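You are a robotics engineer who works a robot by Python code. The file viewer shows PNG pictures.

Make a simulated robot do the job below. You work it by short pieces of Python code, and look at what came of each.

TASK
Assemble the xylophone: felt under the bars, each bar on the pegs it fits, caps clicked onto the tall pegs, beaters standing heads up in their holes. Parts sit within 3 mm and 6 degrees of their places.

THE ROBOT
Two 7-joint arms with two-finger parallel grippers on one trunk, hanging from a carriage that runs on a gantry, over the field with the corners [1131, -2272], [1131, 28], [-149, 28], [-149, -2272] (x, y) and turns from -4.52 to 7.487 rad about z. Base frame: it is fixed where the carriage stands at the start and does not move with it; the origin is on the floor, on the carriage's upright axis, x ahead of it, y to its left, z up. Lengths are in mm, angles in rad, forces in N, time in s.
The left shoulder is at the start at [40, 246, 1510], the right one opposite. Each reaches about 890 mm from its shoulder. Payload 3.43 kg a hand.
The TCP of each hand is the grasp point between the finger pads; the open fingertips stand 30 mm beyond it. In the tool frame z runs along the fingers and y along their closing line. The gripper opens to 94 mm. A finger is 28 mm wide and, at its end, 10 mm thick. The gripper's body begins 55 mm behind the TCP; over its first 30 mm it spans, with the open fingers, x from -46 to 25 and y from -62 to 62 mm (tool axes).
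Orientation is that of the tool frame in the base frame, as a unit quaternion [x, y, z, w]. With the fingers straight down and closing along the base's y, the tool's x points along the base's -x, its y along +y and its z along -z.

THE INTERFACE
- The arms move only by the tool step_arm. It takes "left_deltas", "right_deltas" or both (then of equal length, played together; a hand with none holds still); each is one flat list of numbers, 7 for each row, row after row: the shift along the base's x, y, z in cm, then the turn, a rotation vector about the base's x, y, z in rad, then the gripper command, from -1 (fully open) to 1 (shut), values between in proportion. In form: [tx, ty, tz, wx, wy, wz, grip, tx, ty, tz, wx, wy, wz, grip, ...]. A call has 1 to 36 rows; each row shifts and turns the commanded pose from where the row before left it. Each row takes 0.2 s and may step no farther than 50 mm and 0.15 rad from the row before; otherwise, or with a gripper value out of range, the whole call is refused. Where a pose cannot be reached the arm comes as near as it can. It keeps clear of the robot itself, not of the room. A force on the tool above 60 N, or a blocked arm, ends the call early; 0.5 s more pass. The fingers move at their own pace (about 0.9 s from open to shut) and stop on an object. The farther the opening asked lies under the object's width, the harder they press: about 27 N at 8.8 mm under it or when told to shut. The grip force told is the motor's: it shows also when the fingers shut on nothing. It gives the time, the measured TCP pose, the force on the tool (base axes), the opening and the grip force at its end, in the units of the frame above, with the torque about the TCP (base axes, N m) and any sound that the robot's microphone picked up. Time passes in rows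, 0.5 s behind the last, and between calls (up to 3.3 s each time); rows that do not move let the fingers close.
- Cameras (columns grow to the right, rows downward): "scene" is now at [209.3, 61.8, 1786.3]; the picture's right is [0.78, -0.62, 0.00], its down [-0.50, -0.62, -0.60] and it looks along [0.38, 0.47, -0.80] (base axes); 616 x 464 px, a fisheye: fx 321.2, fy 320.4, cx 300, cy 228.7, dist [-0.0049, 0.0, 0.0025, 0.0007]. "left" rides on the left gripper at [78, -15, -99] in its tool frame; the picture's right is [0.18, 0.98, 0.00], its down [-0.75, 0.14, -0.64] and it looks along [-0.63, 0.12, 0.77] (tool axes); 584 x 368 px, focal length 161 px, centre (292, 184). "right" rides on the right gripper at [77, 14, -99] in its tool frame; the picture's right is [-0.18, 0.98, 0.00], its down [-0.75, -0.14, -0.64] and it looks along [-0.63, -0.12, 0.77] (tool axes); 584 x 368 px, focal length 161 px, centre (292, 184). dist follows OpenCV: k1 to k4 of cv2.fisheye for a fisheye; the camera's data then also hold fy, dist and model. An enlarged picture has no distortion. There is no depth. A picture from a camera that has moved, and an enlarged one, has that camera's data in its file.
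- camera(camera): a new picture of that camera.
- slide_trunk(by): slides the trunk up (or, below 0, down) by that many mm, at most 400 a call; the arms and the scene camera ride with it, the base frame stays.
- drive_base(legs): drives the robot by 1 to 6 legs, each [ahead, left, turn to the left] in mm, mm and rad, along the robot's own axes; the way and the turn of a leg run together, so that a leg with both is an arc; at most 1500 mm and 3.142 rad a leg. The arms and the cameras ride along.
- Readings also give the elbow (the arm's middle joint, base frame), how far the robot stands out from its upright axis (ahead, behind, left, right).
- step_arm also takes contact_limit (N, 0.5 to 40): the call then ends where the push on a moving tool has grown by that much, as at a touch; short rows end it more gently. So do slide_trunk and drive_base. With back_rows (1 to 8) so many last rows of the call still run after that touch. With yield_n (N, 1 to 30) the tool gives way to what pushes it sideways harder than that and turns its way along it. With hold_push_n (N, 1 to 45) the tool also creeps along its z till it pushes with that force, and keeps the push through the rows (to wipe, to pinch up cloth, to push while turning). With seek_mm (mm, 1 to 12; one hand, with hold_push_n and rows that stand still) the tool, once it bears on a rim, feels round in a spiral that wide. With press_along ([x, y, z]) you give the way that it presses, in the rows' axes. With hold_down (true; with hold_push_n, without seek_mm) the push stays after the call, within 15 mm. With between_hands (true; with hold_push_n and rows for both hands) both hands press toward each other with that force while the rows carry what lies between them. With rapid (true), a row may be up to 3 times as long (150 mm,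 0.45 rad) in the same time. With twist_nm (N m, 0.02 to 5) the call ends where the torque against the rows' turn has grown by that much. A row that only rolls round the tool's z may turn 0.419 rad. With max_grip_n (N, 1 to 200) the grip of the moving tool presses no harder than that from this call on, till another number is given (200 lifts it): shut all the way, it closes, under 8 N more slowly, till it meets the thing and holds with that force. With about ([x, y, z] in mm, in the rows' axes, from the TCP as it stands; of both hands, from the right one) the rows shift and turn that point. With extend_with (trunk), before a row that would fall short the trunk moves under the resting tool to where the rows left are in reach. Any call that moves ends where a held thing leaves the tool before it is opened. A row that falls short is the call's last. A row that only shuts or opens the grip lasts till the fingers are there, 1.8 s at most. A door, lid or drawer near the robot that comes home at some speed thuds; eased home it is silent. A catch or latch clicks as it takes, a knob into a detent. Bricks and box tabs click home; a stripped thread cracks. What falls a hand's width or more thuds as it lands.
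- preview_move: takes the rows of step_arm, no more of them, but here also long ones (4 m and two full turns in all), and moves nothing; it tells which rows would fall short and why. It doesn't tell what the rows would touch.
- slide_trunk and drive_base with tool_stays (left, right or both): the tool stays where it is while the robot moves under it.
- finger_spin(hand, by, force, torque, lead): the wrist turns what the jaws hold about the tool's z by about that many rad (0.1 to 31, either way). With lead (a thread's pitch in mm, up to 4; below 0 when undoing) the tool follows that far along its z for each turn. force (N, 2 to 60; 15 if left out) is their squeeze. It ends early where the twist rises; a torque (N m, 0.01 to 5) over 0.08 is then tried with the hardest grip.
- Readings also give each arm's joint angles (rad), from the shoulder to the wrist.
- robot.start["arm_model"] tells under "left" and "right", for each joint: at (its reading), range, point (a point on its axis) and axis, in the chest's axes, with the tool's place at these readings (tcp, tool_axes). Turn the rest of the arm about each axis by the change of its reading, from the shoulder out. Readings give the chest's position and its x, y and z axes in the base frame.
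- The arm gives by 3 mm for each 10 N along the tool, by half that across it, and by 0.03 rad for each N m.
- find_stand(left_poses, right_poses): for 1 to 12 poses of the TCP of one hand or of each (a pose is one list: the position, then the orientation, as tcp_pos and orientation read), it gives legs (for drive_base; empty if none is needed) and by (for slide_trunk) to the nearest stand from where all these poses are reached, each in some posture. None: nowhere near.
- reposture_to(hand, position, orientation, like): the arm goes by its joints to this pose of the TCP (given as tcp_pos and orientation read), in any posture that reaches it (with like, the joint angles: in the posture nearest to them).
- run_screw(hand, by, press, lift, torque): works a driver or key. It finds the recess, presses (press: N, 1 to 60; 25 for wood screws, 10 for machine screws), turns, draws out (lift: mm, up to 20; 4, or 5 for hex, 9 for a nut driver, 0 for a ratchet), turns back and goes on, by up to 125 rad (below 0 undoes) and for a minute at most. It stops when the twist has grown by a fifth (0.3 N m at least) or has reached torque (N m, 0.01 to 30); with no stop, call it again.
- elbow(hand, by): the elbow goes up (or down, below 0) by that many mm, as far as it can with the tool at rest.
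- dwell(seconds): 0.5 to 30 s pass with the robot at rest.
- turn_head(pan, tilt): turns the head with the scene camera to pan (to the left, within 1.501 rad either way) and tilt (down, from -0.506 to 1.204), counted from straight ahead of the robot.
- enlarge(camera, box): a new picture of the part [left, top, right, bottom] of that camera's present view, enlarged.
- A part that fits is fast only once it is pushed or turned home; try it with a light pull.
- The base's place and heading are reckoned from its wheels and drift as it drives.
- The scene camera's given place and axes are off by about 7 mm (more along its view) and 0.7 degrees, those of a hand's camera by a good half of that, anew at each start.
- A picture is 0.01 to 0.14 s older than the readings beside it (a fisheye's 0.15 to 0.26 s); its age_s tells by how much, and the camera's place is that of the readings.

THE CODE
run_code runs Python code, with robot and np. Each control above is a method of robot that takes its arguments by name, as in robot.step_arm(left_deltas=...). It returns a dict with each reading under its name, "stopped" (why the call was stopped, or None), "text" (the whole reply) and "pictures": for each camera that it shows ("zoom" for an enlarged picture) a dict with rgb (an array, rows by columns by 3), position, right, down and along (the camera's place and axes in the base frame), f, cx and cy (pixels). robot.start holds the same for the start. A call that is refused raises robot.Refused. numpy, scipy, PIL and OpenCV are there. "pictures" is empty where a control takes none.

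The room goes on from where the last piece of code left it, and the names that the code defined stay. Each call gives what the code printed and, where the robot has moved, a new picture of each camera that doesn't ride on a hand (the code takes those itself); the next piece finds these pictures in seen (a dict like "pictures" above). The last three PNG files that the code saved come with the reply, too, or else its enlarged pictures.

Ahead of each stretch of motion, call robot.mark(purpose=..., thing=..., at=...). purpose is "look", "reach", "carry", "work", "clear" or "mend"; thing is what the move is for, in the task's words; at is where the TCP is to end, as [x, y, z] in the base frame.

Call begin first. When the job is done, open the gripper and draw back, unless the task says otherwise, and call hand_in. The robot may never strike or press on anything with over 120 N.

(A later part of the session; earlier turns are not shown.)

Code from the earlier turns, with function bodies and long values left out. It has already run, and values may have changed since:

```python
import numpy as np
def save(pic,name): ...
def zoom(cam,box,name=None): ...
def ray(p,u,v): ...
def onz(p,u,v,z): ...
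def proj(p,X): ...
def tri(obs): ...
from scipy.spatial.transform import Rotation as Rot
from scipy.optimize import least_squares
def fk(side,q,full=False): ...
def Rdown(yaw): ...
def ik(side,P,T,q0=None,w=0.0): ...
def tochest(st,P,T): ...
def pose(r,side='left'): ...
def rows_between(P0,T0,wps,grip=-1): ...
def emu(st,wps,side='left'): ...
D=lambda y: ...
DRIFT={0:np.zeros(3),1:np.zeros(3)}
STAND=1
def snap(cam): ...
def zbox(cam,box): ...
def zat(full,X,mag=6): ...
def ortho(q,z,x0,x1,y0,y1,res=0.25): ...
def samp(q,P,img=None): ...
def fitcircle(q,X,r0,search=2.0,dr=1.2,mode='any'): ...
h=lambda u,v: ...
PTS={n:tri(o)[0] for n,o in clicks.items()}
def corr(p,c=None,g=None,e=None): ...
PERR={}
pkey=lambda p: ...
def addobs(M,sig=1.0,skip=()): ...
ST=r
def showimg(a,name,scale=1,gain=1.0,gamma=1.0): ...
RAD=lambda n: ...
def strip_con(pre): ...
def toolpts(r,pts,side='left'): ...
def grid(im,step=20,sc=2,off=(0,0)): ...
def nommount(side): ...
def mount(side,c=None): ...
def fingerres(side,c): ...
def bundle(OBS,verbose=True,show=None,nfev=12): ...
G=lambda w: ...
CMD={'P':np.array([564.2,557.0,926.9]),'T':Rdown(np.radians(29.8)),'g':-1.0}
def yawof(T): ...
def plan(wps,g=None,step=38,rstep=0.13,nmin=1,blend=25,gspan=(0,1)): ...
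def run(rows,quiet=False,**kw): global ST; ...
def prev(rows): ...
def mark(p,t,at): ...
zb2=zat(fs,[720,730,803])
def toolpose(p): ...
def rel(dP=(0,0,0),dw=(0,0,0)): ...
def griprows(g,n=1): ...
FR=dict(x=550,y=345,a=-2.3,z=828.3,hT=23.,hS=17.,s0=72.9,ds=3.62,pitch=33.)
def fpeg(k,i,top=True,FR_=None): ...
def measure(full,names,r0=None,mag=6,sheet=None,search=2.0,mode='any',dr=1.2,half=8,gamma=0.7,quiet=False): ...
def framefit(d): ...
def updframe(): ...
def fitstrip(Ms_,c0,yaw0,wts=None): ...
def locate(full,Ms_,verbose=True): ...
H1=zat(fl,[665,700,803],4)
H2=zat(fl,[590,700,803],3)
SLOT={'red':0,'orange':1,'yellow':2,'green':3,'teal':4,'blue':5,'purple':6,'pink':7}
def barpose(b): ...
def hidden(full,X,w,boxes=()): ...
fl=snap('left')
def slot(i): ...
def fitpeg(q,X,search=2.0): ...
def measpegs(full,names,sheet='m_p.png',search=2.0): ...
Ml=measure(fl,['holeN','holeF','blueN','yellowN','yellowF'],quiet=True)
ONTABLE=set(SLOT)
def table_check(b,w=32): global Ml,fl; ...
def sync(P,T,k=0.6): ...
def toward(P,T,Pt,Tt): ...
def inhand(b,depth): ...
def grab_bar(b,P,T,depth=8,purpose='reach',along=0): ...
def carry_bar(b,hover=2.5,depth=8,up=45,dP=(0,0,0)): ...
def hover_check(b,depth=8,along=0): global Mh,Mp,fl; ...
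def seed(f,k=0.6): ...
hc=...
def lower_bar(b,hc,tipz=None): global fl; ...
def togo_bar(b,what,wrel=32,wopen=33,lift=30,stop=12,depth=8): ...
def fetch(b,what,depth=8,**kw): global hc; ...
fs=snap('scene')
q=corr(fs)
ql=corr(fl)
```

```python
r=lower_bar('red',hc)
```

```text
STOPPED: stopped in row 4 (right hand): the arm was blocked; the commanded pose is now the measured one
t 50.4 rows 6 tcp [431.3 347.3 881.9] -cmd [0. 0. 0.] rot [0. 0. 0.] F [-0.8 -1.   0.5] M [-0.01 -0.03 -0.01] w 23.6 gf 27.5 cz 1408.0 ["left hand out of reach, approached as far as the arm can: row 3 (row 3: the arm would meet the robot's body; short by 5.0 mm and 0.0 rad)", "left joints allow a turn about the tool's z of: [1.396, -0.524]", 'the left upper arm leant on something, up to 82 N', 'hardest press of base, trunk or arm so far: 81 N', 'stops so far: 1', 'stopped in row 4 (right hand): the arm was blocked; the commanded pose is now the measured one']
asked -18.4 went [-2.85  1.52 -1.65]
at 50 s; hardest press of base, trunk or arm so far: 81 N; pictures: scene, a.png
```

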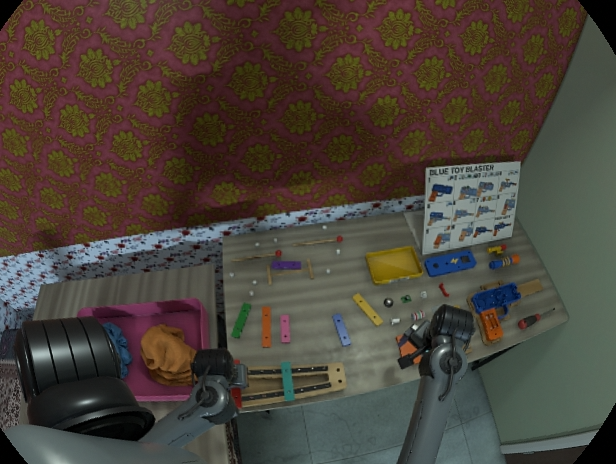

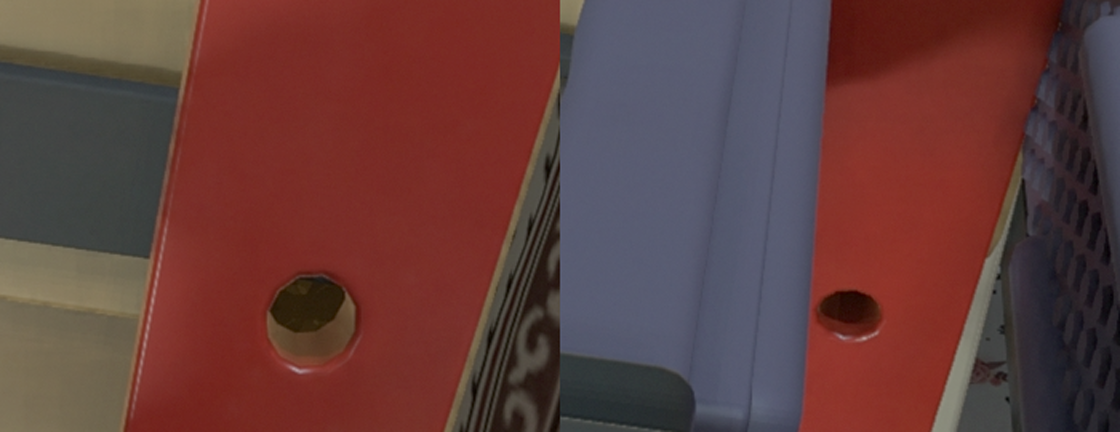

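```python
print(ST['text'])
qn=np.array(ST['left_joint angles']);p,t,pts=fk('left',qn,True);print(p,np.array(pts))
# self-motion: the same tool pose for other values of joint 2
def ikq2(P,T,q0,q2):
    def f(x):
        q=np.r_[x[0],q2,x[1:]];p,t=fk('left',q);return np.r_[p-P,200*Rot.from_matrix(t@T.T).as_rotvec()]
    r=least_squares(f,np.r_[q0[0],q0[2:]]);return np.r_[r.x[0],q2,r.x[1:]],np.linalg.norm(r.fun)
qq=qn
for q2 in(-0.15,-0.1,0,0.1,0.2,0.3):
    qq,e=ikq2(p,t,qq,q2);print(qq,round(e,2),fk('left',qq,True)[2][3])
print(prev([[0,0,1,0,0,0,1]]));print(prev([[0,0,-1.8,0,0,0,1]]));print(prev([[2,0,1,0,0,0,1]]))
```

```text
time: 50.4
left_tcp_pos: [431.3, 347.3, 881.9]
left_orientation: [-0.69, 0.724, 0.003, 0.003]
left_wrist_force: [-0.8, -1.0, 0.5]
left_wrist_torque: [-0.01, -0.03, -0.01]
left_gripper_width: 23.6
left_grasp_force: 27.5
left_joint angles: [-0.747, -0.176, 0.014, 2.227, 0.874, -1.407, 0.005]
left_elbow: [200.8, 106.0, 1144.6]
left hand out of reach, approached as far as the arm can: row 3 (row 3: the arm would meet the robot's body; short by 5.0 mm and 0.0 rad)
right_tcp_pos: [883.5, 316.9, 963.7]
right_orientation: [-0.258, 0.966, 0.001, 0.0]
right_wrist_force: [0.3, -0.3, 0.2]
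right_wrist_torque: [0.05, 0.0, -0.02]
right_gripper_width: 94.0
right_grasp_force: 0.2
right_joint angles: [0.49, -0.26, -0.447, 1.152, -0.002, -1.703, 0.513]
right_elbow: [699.8, 5.5, 1137.9]
left joints allow a turn about the tool's z of: [1.396, -0.524]
the left upper arm leant on something, up to 82 N
trunk travel left (down, up): [-562.0, 219.0]
robot x, y, heading: [433.3, 23.6, 0.52]
stands out: [586.0, 235.0, 335.0, 316.0]
chest position: [436.7, 24.9, 1408.0]
chest axes: [[0.8681, 0.4964, 0.0], [-0.4964, 0.8681, -0.0001], [0.0, 0.0001, 1.0]]
head pan, tilt: [0.897, 0.925]
hardest press of base, trunk or arm so far: 81 N
stops so far: 1
stopped in row 4 (right hand): the arm was blocked; the commanded pose is now the measured one
[ 155.99  282.72 -527.07] [[  40.    173.2     0.  ]
 [  40.    246.2     0.  ]
 [ -28.02  228.37  -73.4 ]
 [-163.69  187.25 -266.03]
 [ 113.35  216.5  -324.92]
 [ 155.06  281.43 -337.07]
 [ 155.33  281.8  -392.07]]
[-0.69 -0.15 -0.03  2.21  1.16 -1.41 -0.22] 0.82 [-150.25  194.53 -277.25]
[-0.34 -0.1   0.35  2.04  3.37 -1.46 -2.73] 0.0 [ -46.48  223.08 -328.21]
[-0.5   0.   -0.12  2.11  2.11 -1.49 -1.  ] 0.0 [ -94.54  242.31 -312.44]
[-0.52  0.1  -0.22  2.11  2.07 -1.54 -0.83] 0.0 [ -99.8   273.25 -308.97]
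[-0.51  0.2  -0.31  2.11  2.1  -1.58 -0.73] 0.0 [ -96.83  304.2  -306.03]
[-0.49  0.3  -0.4   2.11  2.14 -1.63 -0.64] 0.0 [ -88.57  334.62 -302.31]
every row is in reach
left hand would fall short: row 1 (row 1: the arm would meet the robot's body; short by 18.0 mm and 0.0 rad; another posture of the arm reaches the last pose; with extend_with the robot looks for a place from which the rows are in reach)
every row is in reach
at 50 s; hardest press of base, trunk or arm so far: 81 N; pictures: scene
```

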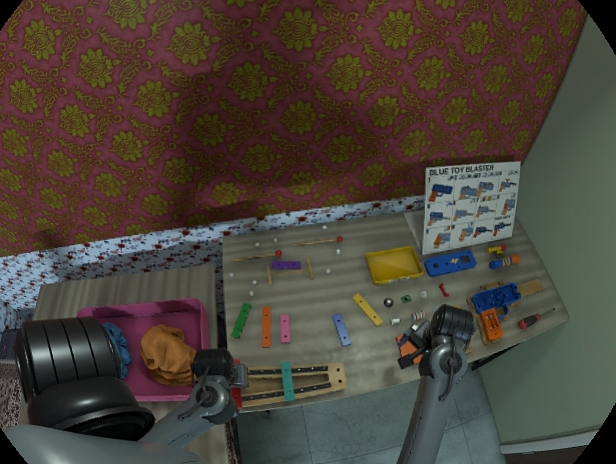

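```python
CMD['P']=CMD['P']+[1.5,0,-1]   # reading bias against my measured world
w=rel([2,0,9]);rows=plan([w],step=8);print(prev(rows))
mark('mend','red bar',w[0]);r=run(rows)
def drive(dx,dy=0,dth=0,**kw):
    global ST,STAND
    th=ST['robot x, y, heading'][2];c,s=np.cos(th),np.sin(th);d=np.array([c*dx+s*dy,-s*dx+c*dy])
    if abs(dth)>1e-6:d=np.linalg.solve(np.array([[np.sin(dth),-(1-np.cos(dth))],[1-np.cos(dth),np.sin(dth)]])/dth,d)
    P0,T0=pose(ST);b0=np.array(ST['chest position'])
    r=robot.drive_base(legs=[[float(d[0]),float(d[1]),float(dth)]],**kw);ST=r
    P1,T1=pose(r);CMD['P']=CMD['P']+P1-P0;CMD['T']=T1@T0.T@CMD['T']
    new=max(DRIFT)+1;DRIFT[new]=DRIFT[STAND].copy();STAND=new
    print([l for l in r['text'].split('\n') if not l.startswith(('right_w','right_j','right_o','right_g','head','trunk'))])
    return r
if not r['stopped']:r=drive(-95,tool_stays='left')
```

```text
every row is in reach
t 51.2 rows 2 tcp [433.7 346.6 889.4] -cmd [-1.1 -0.7 -0.5] rot [ 0.   -0.    0.08] F [-0.3  0.1 -0.7] M [ 0.03 -0.01  0.  ] w 23.6 gf 27.0 cz 1408.0 ["left joints allow a turn about the tool's z of: [1.571, -3.316]", 'the left upper arm leant on something, up to 19 N', 'hardest press of base, trunk or arm so far: 81 N', 'stops so far: 1']
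   q [-0.76 -0.09 -0.04  2.25  0.91 -1.44  0.07] elbow [185.6, 124.2, 1143.9]
['time: 53.8', 'left_tcp_pos: [435.2, 345.8, 891.2]', 'left_orientation: [-0.69, 0.723, 0.003, 0.003]', 'left_wrist_force: [-0.6, -1.0, 1.0]', 'left_wrist_torque: [0.0, 0.0, 0.01]', 'left_gripper_width: 23.6', 'left_grasp_force: 27.3', 'left_joint angles: [-0.469, 0.26, -0.393, 2.126, 0.953, -1.611, 0.517]', 'left_elbow: [108.1, 265.1, 1102.0]', 'right_tcp_pos: [788.8, 317.3, 962.9]', 'right_elbow: [603.8, 5.3, 1137.7]', 'robot x, y, heading: [340.9, 23.5, 0.519]', 'stands out: [586.0, 159.0, 392.0, 316.0]', 'chest position: [342.5, 25.4, 1408.6]', 'chest axes: [[0.8681, 0.4964, 0.0001], [-0.4964, 0.8681, 0.0], [-0.0001, 0.0, 1.0]]', 'hardest press of base, trunk or arm so far: 81 N', 'stops so far: 1']
at 54 s; hardest press of base, trunk or arm so far: 81 N; pictures: scene
```

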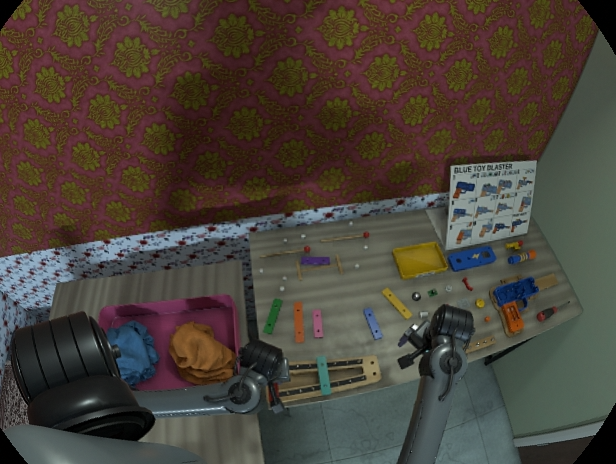

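```python
_run=run
def run(rows,quiet=False,**kw):
    rows=np.array(rows,float).reshape(-1,7)
    if np.abs(rows[:,:6]).max()>0:
        pv=prev(rows)
        if 'every row is in reach' not in pv:raise RuntimeError(pv)
    return _run(rows,quiet=quiet,**kw)
def standfix(names=None,sheet='m_s.png'):
    "drift of this stand from the scene camera"
    global fs
    fs=snap('scene');PERR.pop(pkey(fs),None)
    names=names or [b+k for b in ONTABLE for k in'NF']+['holeN','holeF']
    M=measure(fs,names,quiet=True,sheet=sheet,search=3)
    M={n:v for n,v in M.items() if v[4]<0.13 and v[3]>3.2}
    def f(g):return np.r_[np.concatenate([(onz(corr(v[0],g=g),*v[1],PTS[n][2])-PTS[n])[:2] for n,v in M.items()])/0.3,(g-DRIFT[STAND])/[3,3,.003]]
    r=least_squares(f,DRIFT[STAND],loss='soft_l1',x_scale=[1,1,.001]);DRIFT[STAND]=r.x
    print(len(M),'drift',r.x*[1,1,57.3],'at frame',Rot.from_euler('z',r.x[2]).apply([550,340,0])[:2]+r.x[:2]-[550,340],'res',np.abs(r.fun[:-3]).max()*.3)
standfix()
hc=hover_check('red')
```

```text
14 drift [0.07 0.35 0.  ] at frame [0.07 0.36] res 0.21050781229644144
pose err [ 0.03  0.02 -0.02] [-0.37 -1.    0.09] rms mm 0.048 max 0.12
tool-cmd [-0.5  -0.27 -2.27] [-0.16 -0.04  0.21]
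   holes in tool [array([36.15,  0.03, 22.  ]), array([-36.71,  -0.12,  22.  ])] [0.18, 0.14]
bar in tool [-0.3  -0.04 22.03] err [1.6 0.6] yaw err -0.37 bottom over felt 24.71 tips 859.4
at 54 s; hardest press of base, trunk or arm so far: 81 N; pictures: l.png, m_p.png, m_h.png
```

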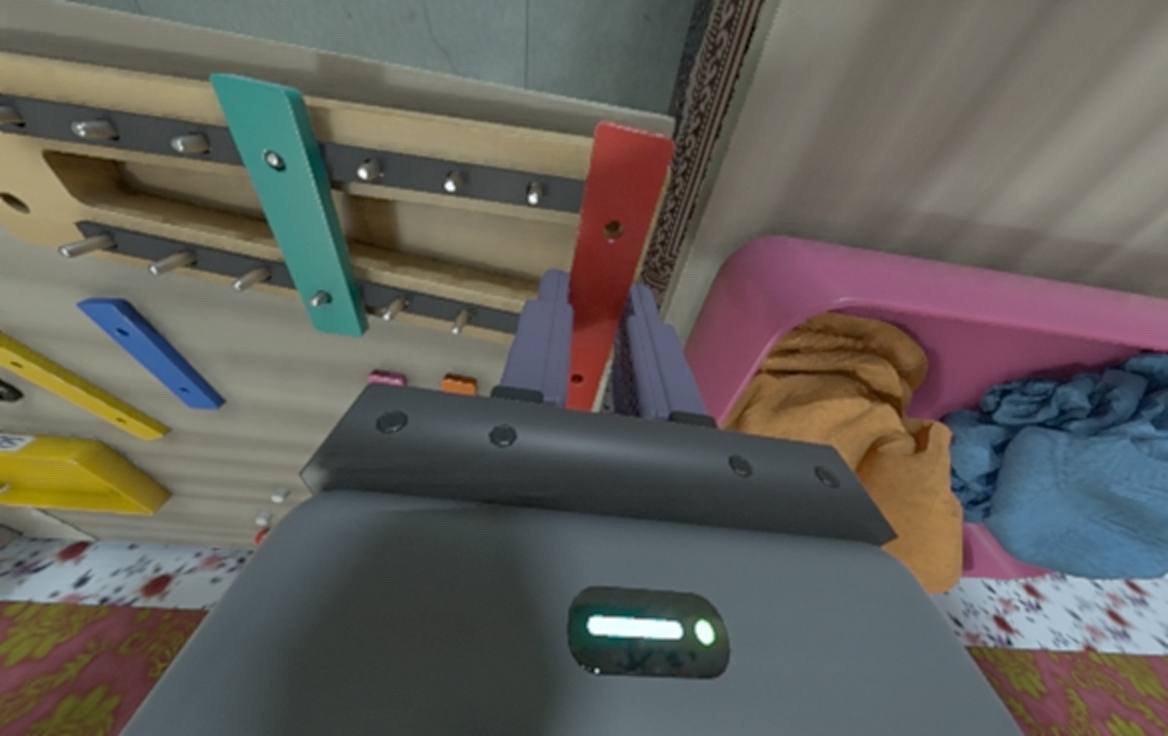

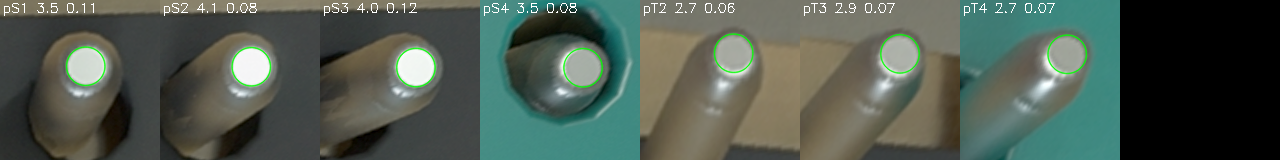

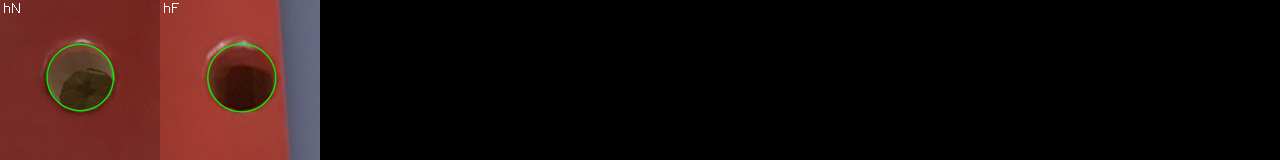

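```python
def lower_bar(b,hc,tipz=None):
    global fl
    c,y,P,T=hc;cs,ys=slot(SLOT[b]);sync(P,T)
    dz=-(c[2]-9-cs[2])-0.1 if tipz is None else tipz-(P[2]-30.3)
    Rz=Rot.from_euler('z',np.radians(ys-y)).as_matrix()
    tilt=Rot.from_matrix(D(yawof(T))@T.T).as_matrix();Rc=Rz@tilt
    d=(cs-(P+Rc@(c-P)))*[1,1,0];free=c[2]-9-(FR['z']+FR['hT'])
    w1=(CMD['P']+d+[0,0,-max(1.0,free-2.5)],Rc@CMD['T']);w2=(CMD['P']+d+[0,0,dz],w1[1]);P0=CMD['P'].copy()
    mark('carry',b+' bar',w2[0]);r=run(plan([w1,w2],step=5,blend=0.5),contact_limit=4)
    print('asked',round(dz,1),'went',CMD['P']-P0)
    fl=snap('left');i=SLOT[b]
    showimg(np.hstack([zat(fl,fpeg(k,i)-[0,0,4])['rgb'][50:320,120:470] for k in'ST']),'a.png',1.6,gamma=0.7)
    return r
r=lower_bar('red',hc)
```

```text
t 55.5 rows 7 tcp [433.8 345.1 865.3] -cmd [-0.62 -0.76 -0.22] rot [ 0.1  -0.02 -0.17] F [ 0.   0.5 -1. ] M [ 0.   -0.03 -0.01] w 23.6 gf 26.9 cz 1408.6 ["left joints allow a turn about the tool's z of: [5.061, -2.967]", 'hardest press of base, trunk or arm so far: 81 N', 'stops so far: 1']
   q [-0.49  0.13 -0.3   2.05  0.93 -1.53  0.41] elbow [123.0, 222.3, 1097.3]
asked -24.8 went [ -1.58  -0.47 -24.81]
at 55 s; hardest press of base, trunk or arm so far: 81 N; pictures: scene, a.png
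```

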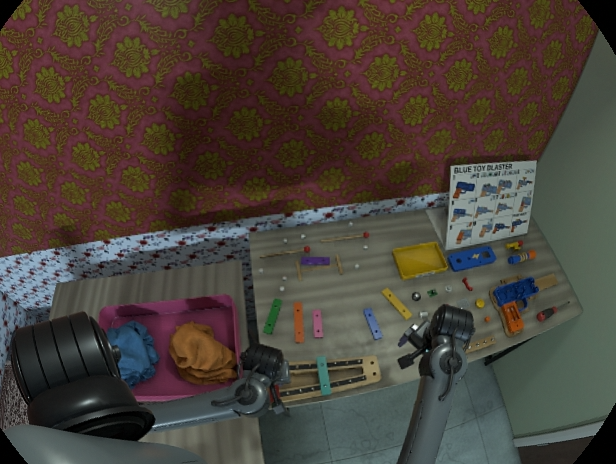

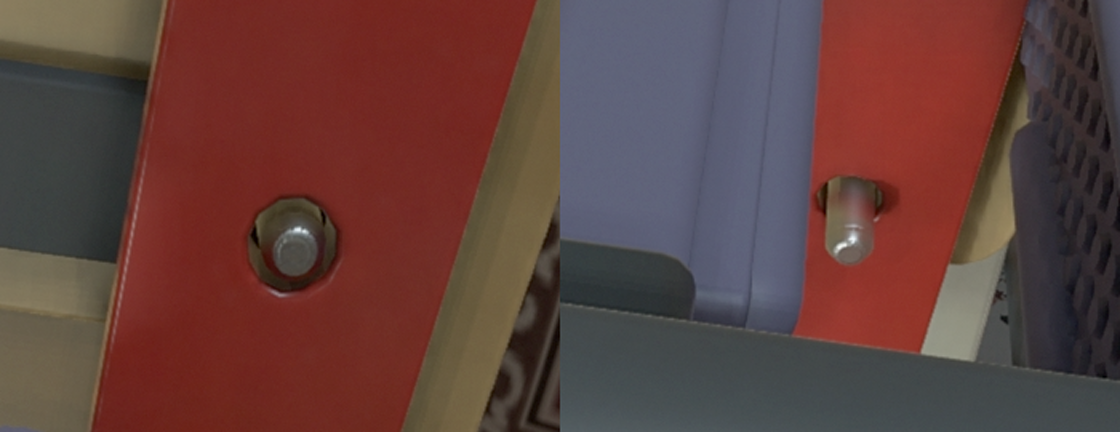

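```python
showimg(np.hstack([H1['rgb'][170:310,170:380],H2['rgb'][0:140,250:460]]),'a.png',3.2,gamma=0.8)
a=ortho(corr(H1),799,640,700,660,735,0.1);b=ortho(corr(zb2),799,640,700,660,735,0.1)
fs=snap('scene');zz=zat(fs,[640,700,800]);c=ortho(corr(zz),799,640,700,660,735,0.1)
showimg(np.hstack([a,c]),'b.png',gamma=0.8)
```

```text
at 55 s; hardest press of base, trunk or arm so far: 81 N; pictures: a.png, b.png
```

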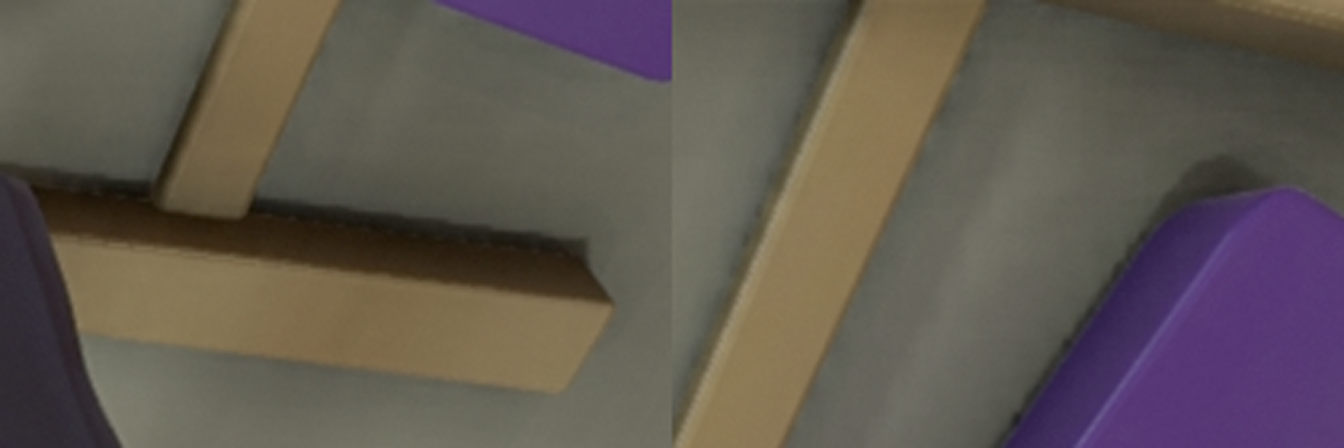

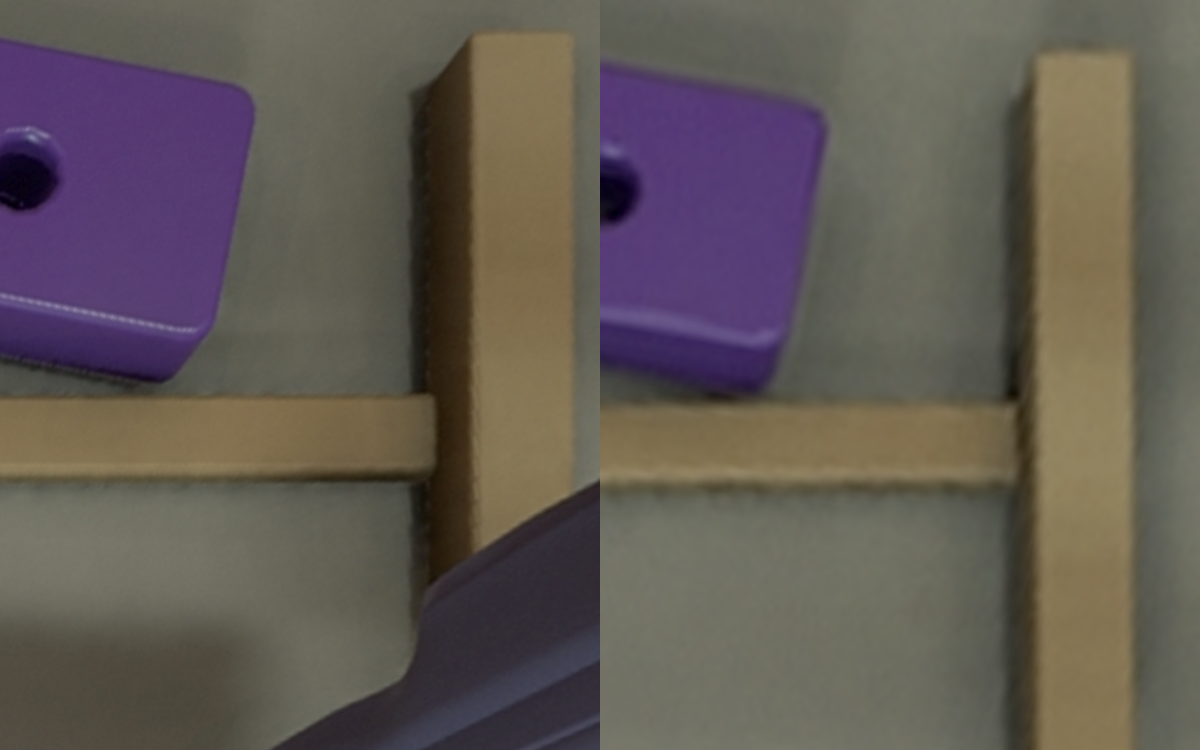

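```python
mark('clear','red bar',CMD['P']+[0,0,45]);r=run(griprows(G(33)),quiet=True)
r=run(plan([(CMD['P']+[0,0,30],None),(CMD['P']+[12,14,50],None)],step=30,blend=10))
c,y=barpose('purple');print(c,y)
mark('reach','purple bar',c+[0,0,35]);r=drive(92)
standfix()
tgt=c+[0,0,30-6.8]
rows=plan([(np.r_[tgt[:2]+[-6,-22],tgt[2]+58],D(y)),(tgt+[0,0,22],None),(tgt+[0,0,12],None)],step=40,blend=16)
r=run(rows)
P,T=table_check('purple')
```

```text
t 56.2 rows 1 tcp [433.6 345.4 865.3] -cmd [-0.82 -0.46 -0.22] rot [ 0.1  -0.02 -0.17] F [-0.6  0.   1.6] M [-0.02  0.    0.01] w 32.9 gf 0.0 cz 1408.6 ["left joints allow a turn about the tool's z of: [5.061, -2.967]", 'hardest press of base, trunk or arm so far: 81 N', 'stops so far: 1']
t 57.5 rows 4 tcp [446.8 359.1 915.2] -cmd [ 0.38 -0.76 -0.32] rot [ 0.1  -0.02 -0.17] F [0.2 0.2 0. ] M [ 0.   -0.05 -0.01] w 32.9 gf 0.1 cz 1408.6 ["left joints allow a turn about the tool's z of: [4.363, -2.618]", 'hardest press of base, trunk or arm so far: 81 N', 'stops so far: 1']
   q [-0.41  0.34 -0.41  2.17  0.94 -1.72  0.59] elbow [117.4, 295.9, 1102.5]
[614.16 716.5  807.98] -11.101914778685577
['time: 58.9', 'left_tcp_pos: [537.7, 359.3, 914.9]', 'left_orientation: [-0.692, 0.722, 0.001, 0.001]', 'left_wrist_force: [-0.3, -0.3, -0.3]', 'left_wrist_torque: [0.03, 0.02, 0.0]', 'left_gripper_width: 32.9', 'left_grasp_force: 0.1', 'left_joint angles: [-0.412, 0.337, -0.412, 2.169, 0.937, -1.717, 0.592]', 'left_elbow: [206.6, 295.7, 1099.9]', 'right_tcp_pos: [882.5, 317.4, 963.4]', 'right_elbow: [694.1, 6.3, 1136.0]', 'robot x, y, heading: [432.9, 25.2, 0.52]', 'stands out: [586.0, 138.0, 419.0, 317.0]', 'chest position: [434.3, 24.4, 1408.9]', 'chest axes: [[0.8682, 0.4963, 0.0004], [-0.4963, 0.8682, -0.0003], [-0.0005, 0.0, 1.0]]', 'hardest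 press of base, trunk or arm so far: 81 N', 'stops so far: 1']
13 drift [-2.6   0.7  -0.02] at frame [-2.49  0.53] res 0.35333169052444197
t 62.7 rows 17 tcp [614.  715.  842.6] -cmd [-0.16 -1.5  -0.58] rot [ 0.02  0.23 -0.26] F [ 0.4 -0.7  1.1] M [-0.02 -0.02 -0.01] w 32.9 gf 0.0 cz 1408.9 ["left joints allow a turn about the tool's z of: [4.363, -6.283]", 'hardest press of base, trunk or arm so far: 81 N', 'stops so far: 1']
   q [ 0.41  0.22  0.47  0.96  0.04 -1.42 -1.27] elbow [438.1, 408.9, 1118.6]
pose err [-0.02 -0.01 -0.  ] [-0.61  1.85  0.83] rms mm 0.048 max 0.07
tool-cmd [ 1.02 -1.69 -1.38] [-0.06  0.25 -0.15] [array([26.81,  1.45, 33.94]), array([-24.42,   1.58,  33.7 ])] seen [array([26.89,  1.47, 33.94]), array([-24.46,   1.57,  33.7 ])]
at 63 s; hardest press of base, trunk or arm so far: 81 N; pictures: scene, m_s.png, l.png, m_l.png
```

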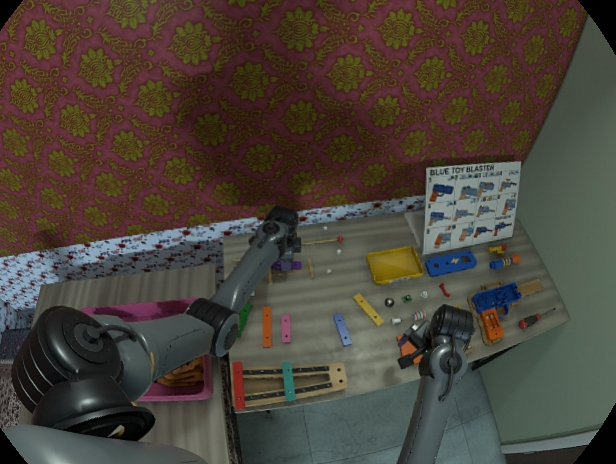

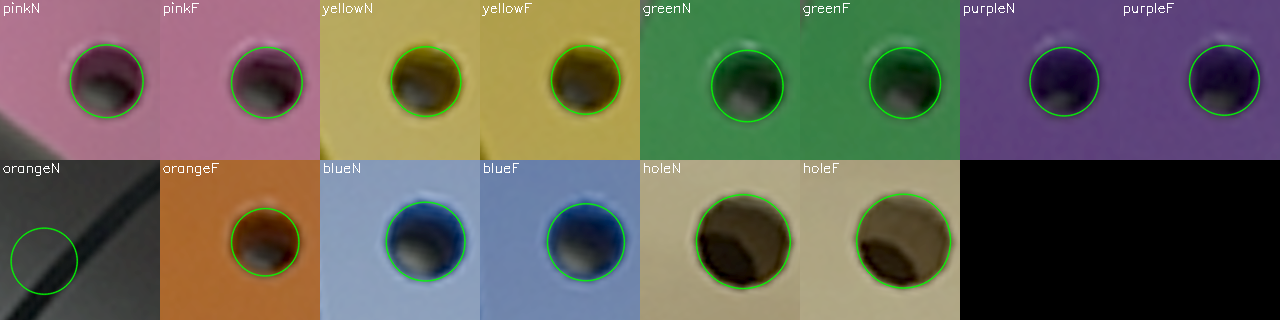

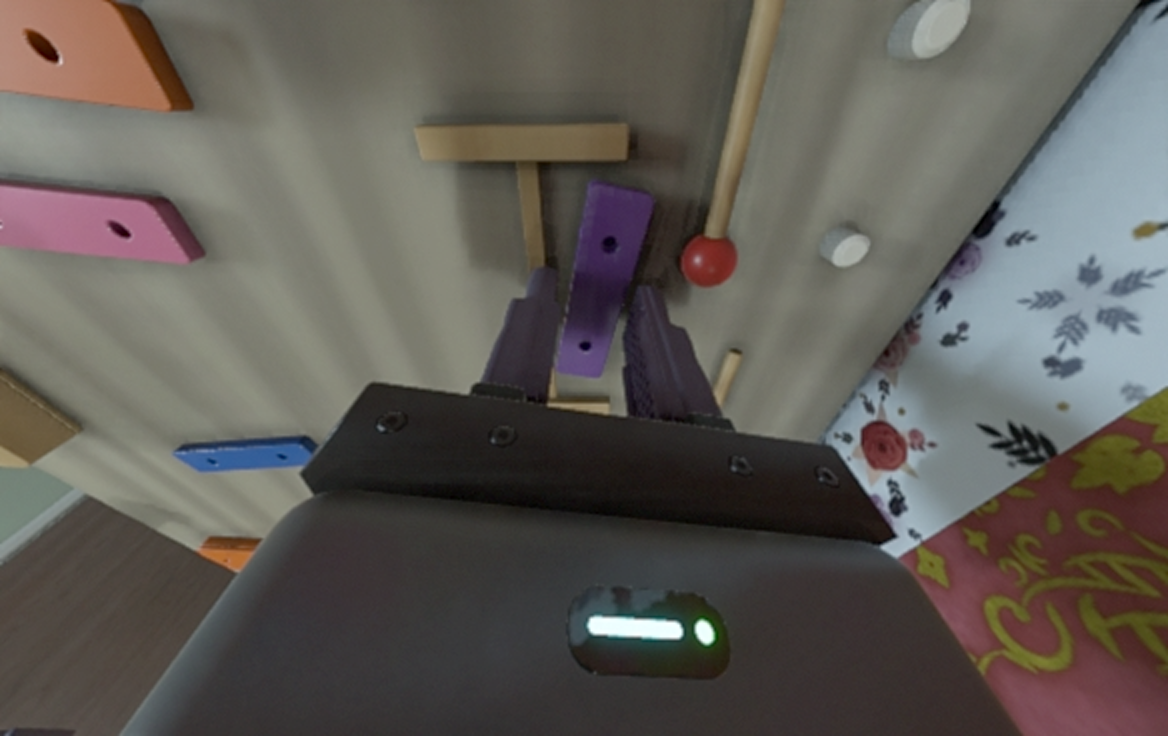

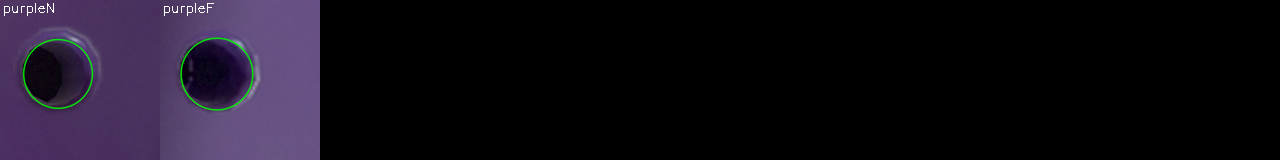

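```python
Mx=measure(fl,['pinkF','blueN','blueF'],quiet=True,search=2.5);P,T=locate(fl,[Ml,Mx]);print(P-CMD['P'])
CV={}
for n,X in dict(capE=[591,814,806],capD=[528,806,806],head2=[595,760,808],tail1=[650,787,803],shaft2=[545,760,803]).items():CV[n]=zat(fl,np.array(X,float),5)
showimg(np.vstack([np.hstack([CV['capE']['rgb'],CV['capD']['rgb']]),np.hstack([CV['head2']['rgb'],CV['tail1']['rgb']])]),'b.png',gamma=0.8)
r=grab_bar('purple',P,T,depth=6.8)
mark('carry','purple bar',CMD['P']+[0,0,14])
if 22<r['left_gripper_width']<27:r=run(plan([rel([0,0,14])],step=8));inhand('purple',6.8)
```

```text
pose err [0.05 0.03 0.  ] [-0.73  2.07  0.45] rms mm 0.069 max 0.17
[ 0.84 -1.73 -1.02]
t 63.9 rows 4 tcp [614.6 717.8 833.2] -cmd [0.78 0.61 1.61] rot [-0.13  0.02 -0.2 ] F [ 0.4 -1.7  2.8] M [-0.1   0.1   0.01] w 33.3 gf 1.2 cz 1409.0 ["left joints allow a turn about the tool's z of: [4.363, -6.283]", 'hardest press of base, trunk or arm so far: 81 N', 'stops so far: 1']
t 64.7 rows 1 tcp [612.8 716.8 832.4] -cmd [-1.02 -0.39  0.81] rot [-0.02  0.01 -0.2 ] F [-1.  -3.6  3.9] M [-0.2   0.07  0.01] w 24.0 gf 27.3 cz 1408.9 ["left joints allow a turn about the tool's z of: [4.363, -6.283]", 'hardest press of base, trunk or arm so far: 81 N', 'stops so far: 1']
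   holes in tool [array([26.4 , -0.67, 23.2 ]), array([-24.32,  -0.32,  23.2 ])] [0.18, 0.18]
t 65.6 rows 3 tcp [614.  717.5 845.2] -cmd [ 0.18  0.31 -0.39] rot [ 0.31 -0.14 -0.31] F [-1.  -0.5 -0.6] M [0.01 0.01 0.  ] w 23.7 gf 26.5 cz 1408.9 ["left joints allow a turn about the tool's z of: [4.363, -6.283]", 'hardest press of base, trunk or arm so far: 81 N', 'stops so far: 1']
   q [ 0.4   0.21  0.48  0.98  0.03 -1.42 -1.27] elbow [432.7, 408.4, 1117.0]
   holes in tool [array([26.67, -0.67, 23.19]), array([-24.49,  -0.34,  23.19])] [0.2, 0.21]
at 66 s; hardest press of base, trunk or arm so far: 81 N; pictures: scene, b.png, m_h.png
```

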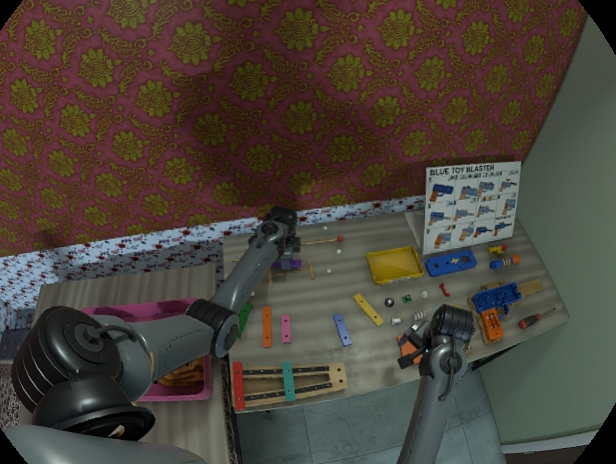

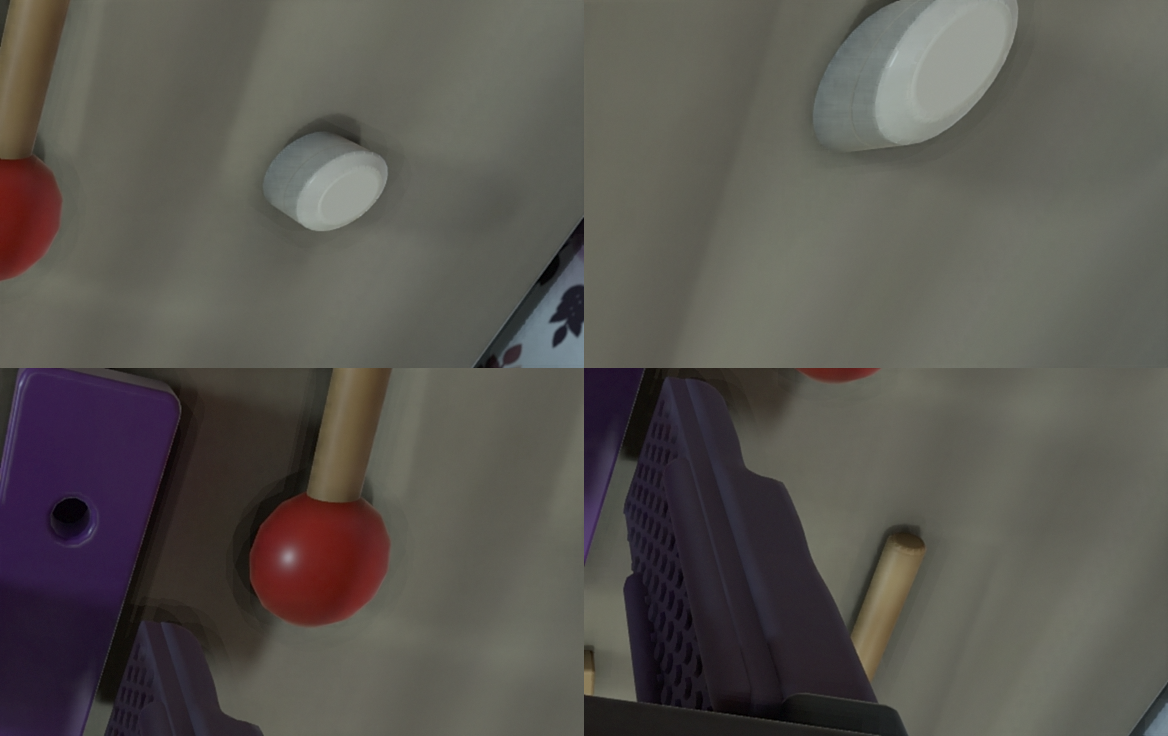

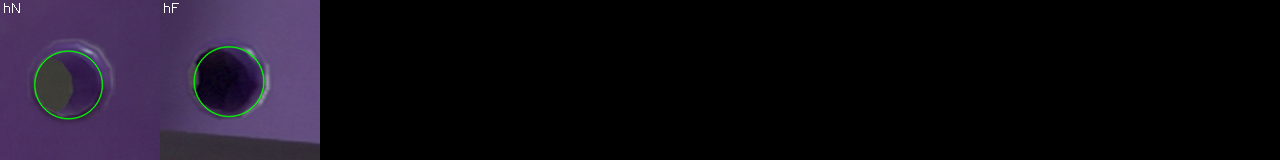

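```python
ONTABLE.discard('purple')
r=carry_bar('purple',depth=6.0,up=28)
if r and not r['stopped']:hc=hover_check('purple',depth=6.0)
```

```text
t 69.5 rows 17 tcp [631.6 339.  885.4] -cmd [-0.51  0.85 -0.71] rot [ 0.17  0.32 -0.14] F [ 0.5 -0.6 -1.1] M [0.02 0.   0.  ] w 23.7 gf 26.7 cz 1408.9 ["left joints allow a turn about the tool's z of: [4.887, -2.618]", 'hardest press of base, trunk or arm so far: 81 N', 'stops so far: 1']
   q [-0.11  0.25 -0.62  1.88  1.07 -1.73  0.59] elbow [304.2, 311.7, 1076.2]
pose err [ 0.02  0.02 -0.06] [-3.29 -0.53 -0.27] rms mm 0.084 max 0.22
tool-cmd [ 0.5   0.54 -0.66] [ 0.04  0.27 -0.01]
   holes in tool [array([26.59, -0.21, 24.  ]), array([-24.95,   0.09,  24.  ])] [0.2, 0.28]
bar in tool [ 1.06 -0.11 23.58] err [ 0.46 -0.51] yaw err 0.32 bottom over felt 19.2 tips 855.5
at 69 s; hardest press of base, trunk or arm so far: 81 N; pictures: scene, l.png, m_p.png, m_h.png
```

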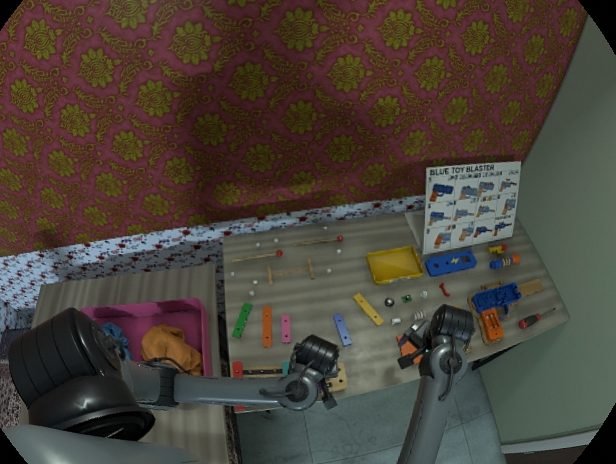

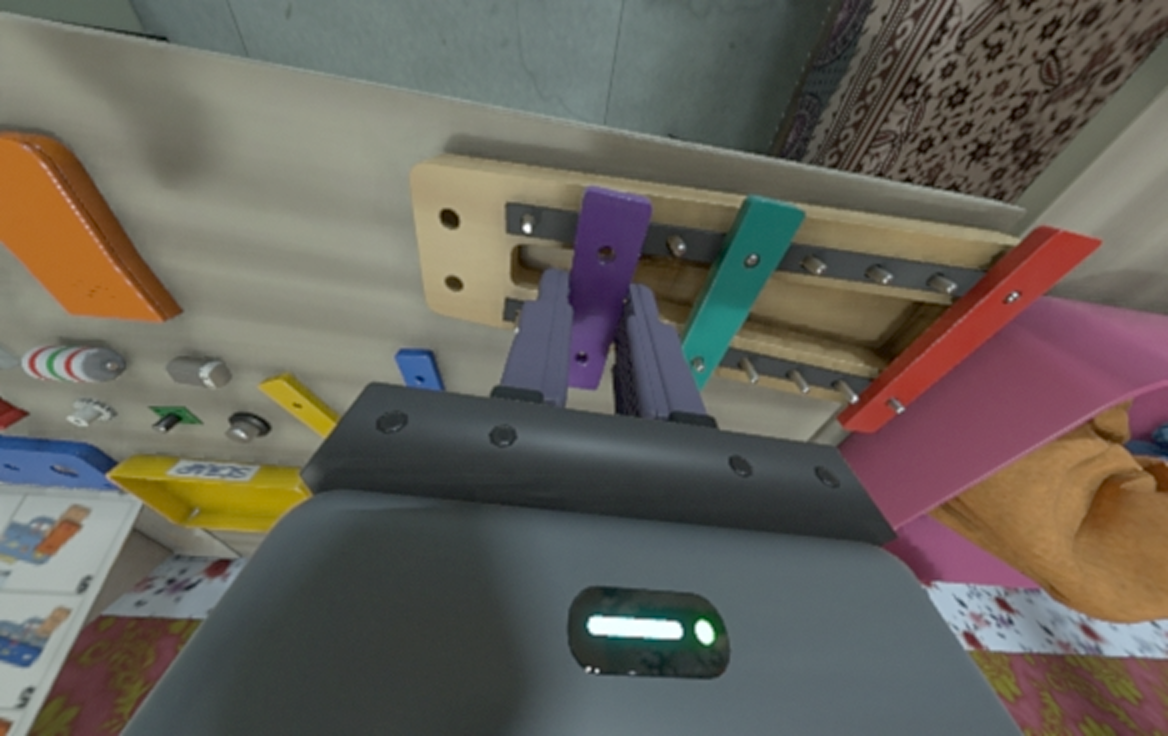

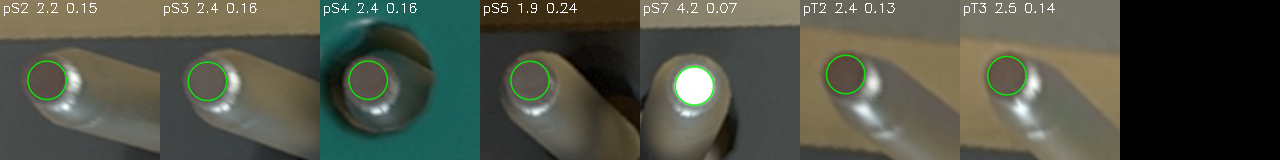

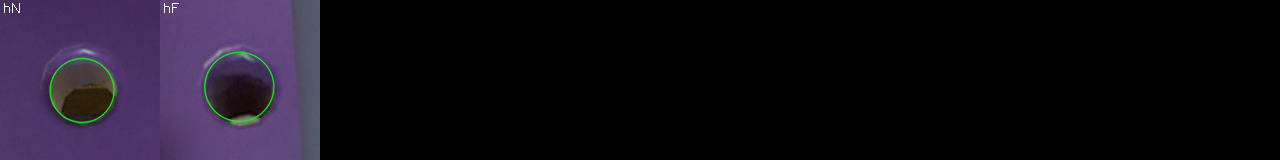

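```python
r=lower_bar('purple',hc)
DRIFT[STAND]=np.zeros(3);standfix()
```

```text
STOPPED: stopped in row 6 (left hand): the force on the tool changed by as much as was asked; the commanded pose now lies on the row's line, as far along as the tool got
t 71.5 rows 6 tcp [629.8 338.8 866.9] -cmd [0. 0. 0.] rot [0. 0. 0.] F [ 0.4 -0.2  1.5] M [ 0.02  0.01 -0.01] w 23.7 gf 27.0 cz 1408.9 ["left joints allow a turn about the tool's z of: [5.236, -2.793]", 'hardest press of base, trunk or arm so far: 81 N', 'stops so far: 1', "stopped in row 6 (left hand): the force on the tool changed by as much as was asked; the commanded pose now lies on the row's line, as far along as the tool got"]
   q [-0.15  0.17 -0.54  1.83  1.06 -1.64  0.51] elbow [306.5, 282.9, 1068.9]
asked -19.3 went [ -2.61   0.33 -18.82]
12 drift [ 0.34  0.93 -0.02] at frame [0.44 0.77] res 0.2766509286204837
at 72 s; hardest press of base, trunk or arm so far: 81 N; pictures: scene, a.png, m_s.png
```

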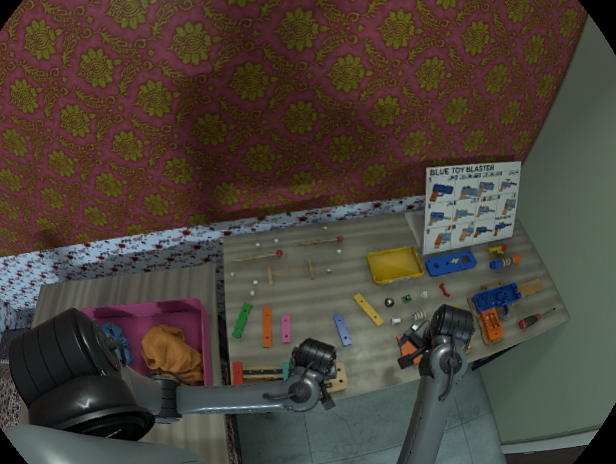

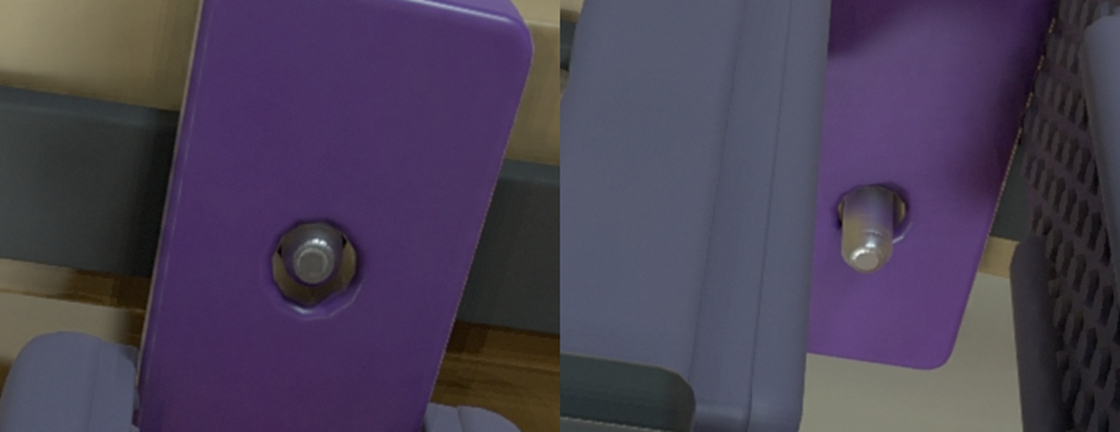

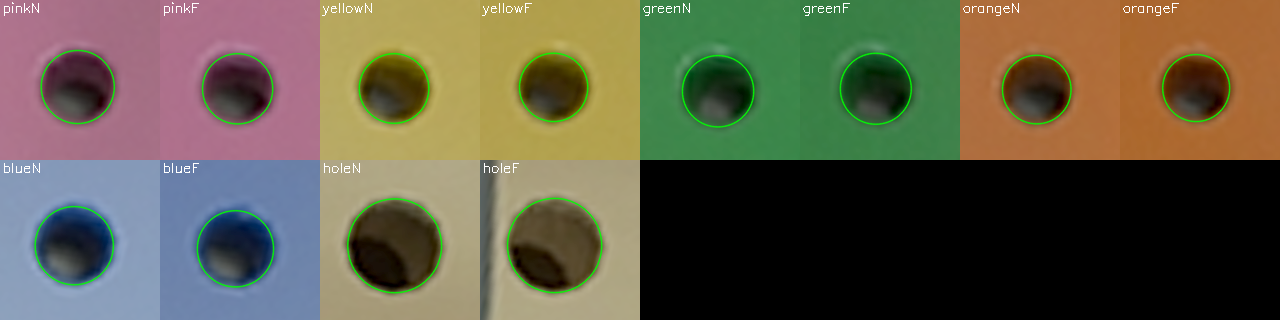

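```python
CMD['P'][:2]=[631.9,338.4];CMD['T']=D(FR['a']+90)
_run0=_run
def _run(rows,quiet=False,**kw):
    P0=CMD['P'].copy();T0=CMD['T'].copy();r=_run0(rows,quiet=quiet,**kw)
    if r['stopped'] and "row's line" in r['stopped']:
        import re
        k=int(re.search(r'row (\d+)',r['stopped']).group(1));rows=np.array(rows,float).reshape(-1,7)
        path=P0+np.vstack([np.zeros(3),np.cumsum(rows[:,:3],0)*10]);Pm=pose(r)[0];best=None
        for j in range(max(0,k-3),min(k,len(rows))):
            d=path[j+1]-path[j];L2=d@d
            if L2<1e-9:continue
            t=np.clip((Pm-path[j])@d/L2,0,1);X=path[j]+t*d
            if best is None or np.linalg.norm(X-Pm)<best[0]:best=(np.linalg.norm(X-Pm),X,j,t)
        if best:
            CMD['P']=best[1];T=T0
            for j in range(best[2]+1):T=Rot.from_rotvec(rows[j,3:6]*(best[3] if j==best[2] else 1)).as_matrix()@T
            CMD['T']=T
    return r
fetch('blue','purple bar',depth=6.6)
```

```text
t 72.2 rows 1 tcp [629.8 338.9 866.8] -cmd [-2.1  0.5 -0.1] rot [-0.   -0.16 -0.14] F [-0.2 -0.1  0. ] M [-0.02  0.   -0.01] w 31.8 gf 0.0 cz 1408.9 ["left joints allow a turn about the tool's z of: [5.236, -2.793]", 'hardest press of base, trunk or arm so far: 81 N', 'stops so far: 1']
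t 74.3 rows 8 tcp [739.7 469.7 844.3] -cmd [ 0.39 -1.41  0.94] rot [ 0.08  0.09 -0.61] F [-0.3  0.6  0.3] M [-0.04 -0.04  0.03] w 31.8 gf 0.1 cz 1408.9 ["left joints allow a turn about the tool's z of: [6.283, -0.698]", 'hardest press of base, trunk or arm so far: 81 N', 'stops so far: 1']
   q [ 0.24 -0.09 -0.08  1.27  0.86 -1.48  0.4 ] elbow [458.4, 288.2, 1092.3]
pose err [0.   0.01 0.01] [ 1.16  0.13 -0.1 ] rms mm 0.033 max 0.05
tool-cmd [-0.24 -0.04  0.51] [ 0.07  0.05 -0.37] [array([27.43, -0.45, 35.9 ]), array([-27.36,  -0.1 ,  35.92])] seen [array([27.47, -0.51, 35.9 ]), array([-27.4 ,  -0.1 ,  35.92])]
t 75.4 rows 4 tcp [738.3 470.  832.3] -cmd [-1.11 -1.12  1.14] rot [ 0.27 -0.05 -0.11] F [ 0.6 -0.3  0.1] M [ 0.04 -0.01  0.01] w 31.8 gf 0.1 cz 1408.9 ["left joints allow a turn about the tool's z of: [6.283, -0.524]", 'hardest press of base, trunk or arm so far: 81 N', 'stops so far: 1']
t 76.1 rows 1 tcp [738.4 470.  832.3] -cmd [-1.01 -1.12  1.14] rot [ 0.27 -0.05 -0.11] F [-0.6  0.4  0.3] M [-0.01 -0.02  0.  ] w 23.8 gf 27.0 cz 1408.9 ["left joints allow a turn about the tool's z of: [6.283, -0.524]", 'hardest press of base, trunk or arm so far: 81 N', 'stops so far: 1']
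   holes in tool [array([27.73, -0.01, 23.4 ]), array([-27.26,  -0.13,  23.4 ])] [0.2, 0.19]
t 78.6 rows 10 tcp [598.4 339.7 885.8] -cmd [-0.74  0.23  0.29] rot [-0.17 -0.32 -0.14] F [-1.5 -0.3 -0.5] M [-0.01  0.01  0.  ] w 23.8 gf 27.2 cz 1408.9 ["left joints allow a turn about the tool's z of: [4.887, -2.618]", 'hardest press of base, trunk or arm so far: 81 N', 'stops so far: 1']
   q [-0.21  0.28 -0.57  1.96  1.1  -1.69  0.53] elbow [270.5, 299.8, 1078.8]
pose err [ 0.04  0.01 -0.06] [-0.29 -1.11  0.26] rms mm 0.073 max 0.14
tool-cmd [-0.94  0.77 -0.14] [-0.18 -0.32 -0.08]
   holes in tool [array([27.75, -0.06, 23.4 ]), array([-27.36,  -0.12,  23.4 ])] [0.18, 0.24]
bar in tool [ 0.39 -0.14 23.05] err [-0.7   0.29] yaw err -0.15 bottom over felt 19.65 tips 855.4
at 79 s; hardest press of base, trunk or arm so far: 81 N; pictures: scene, l.png, m_p.png, m_h.png
```

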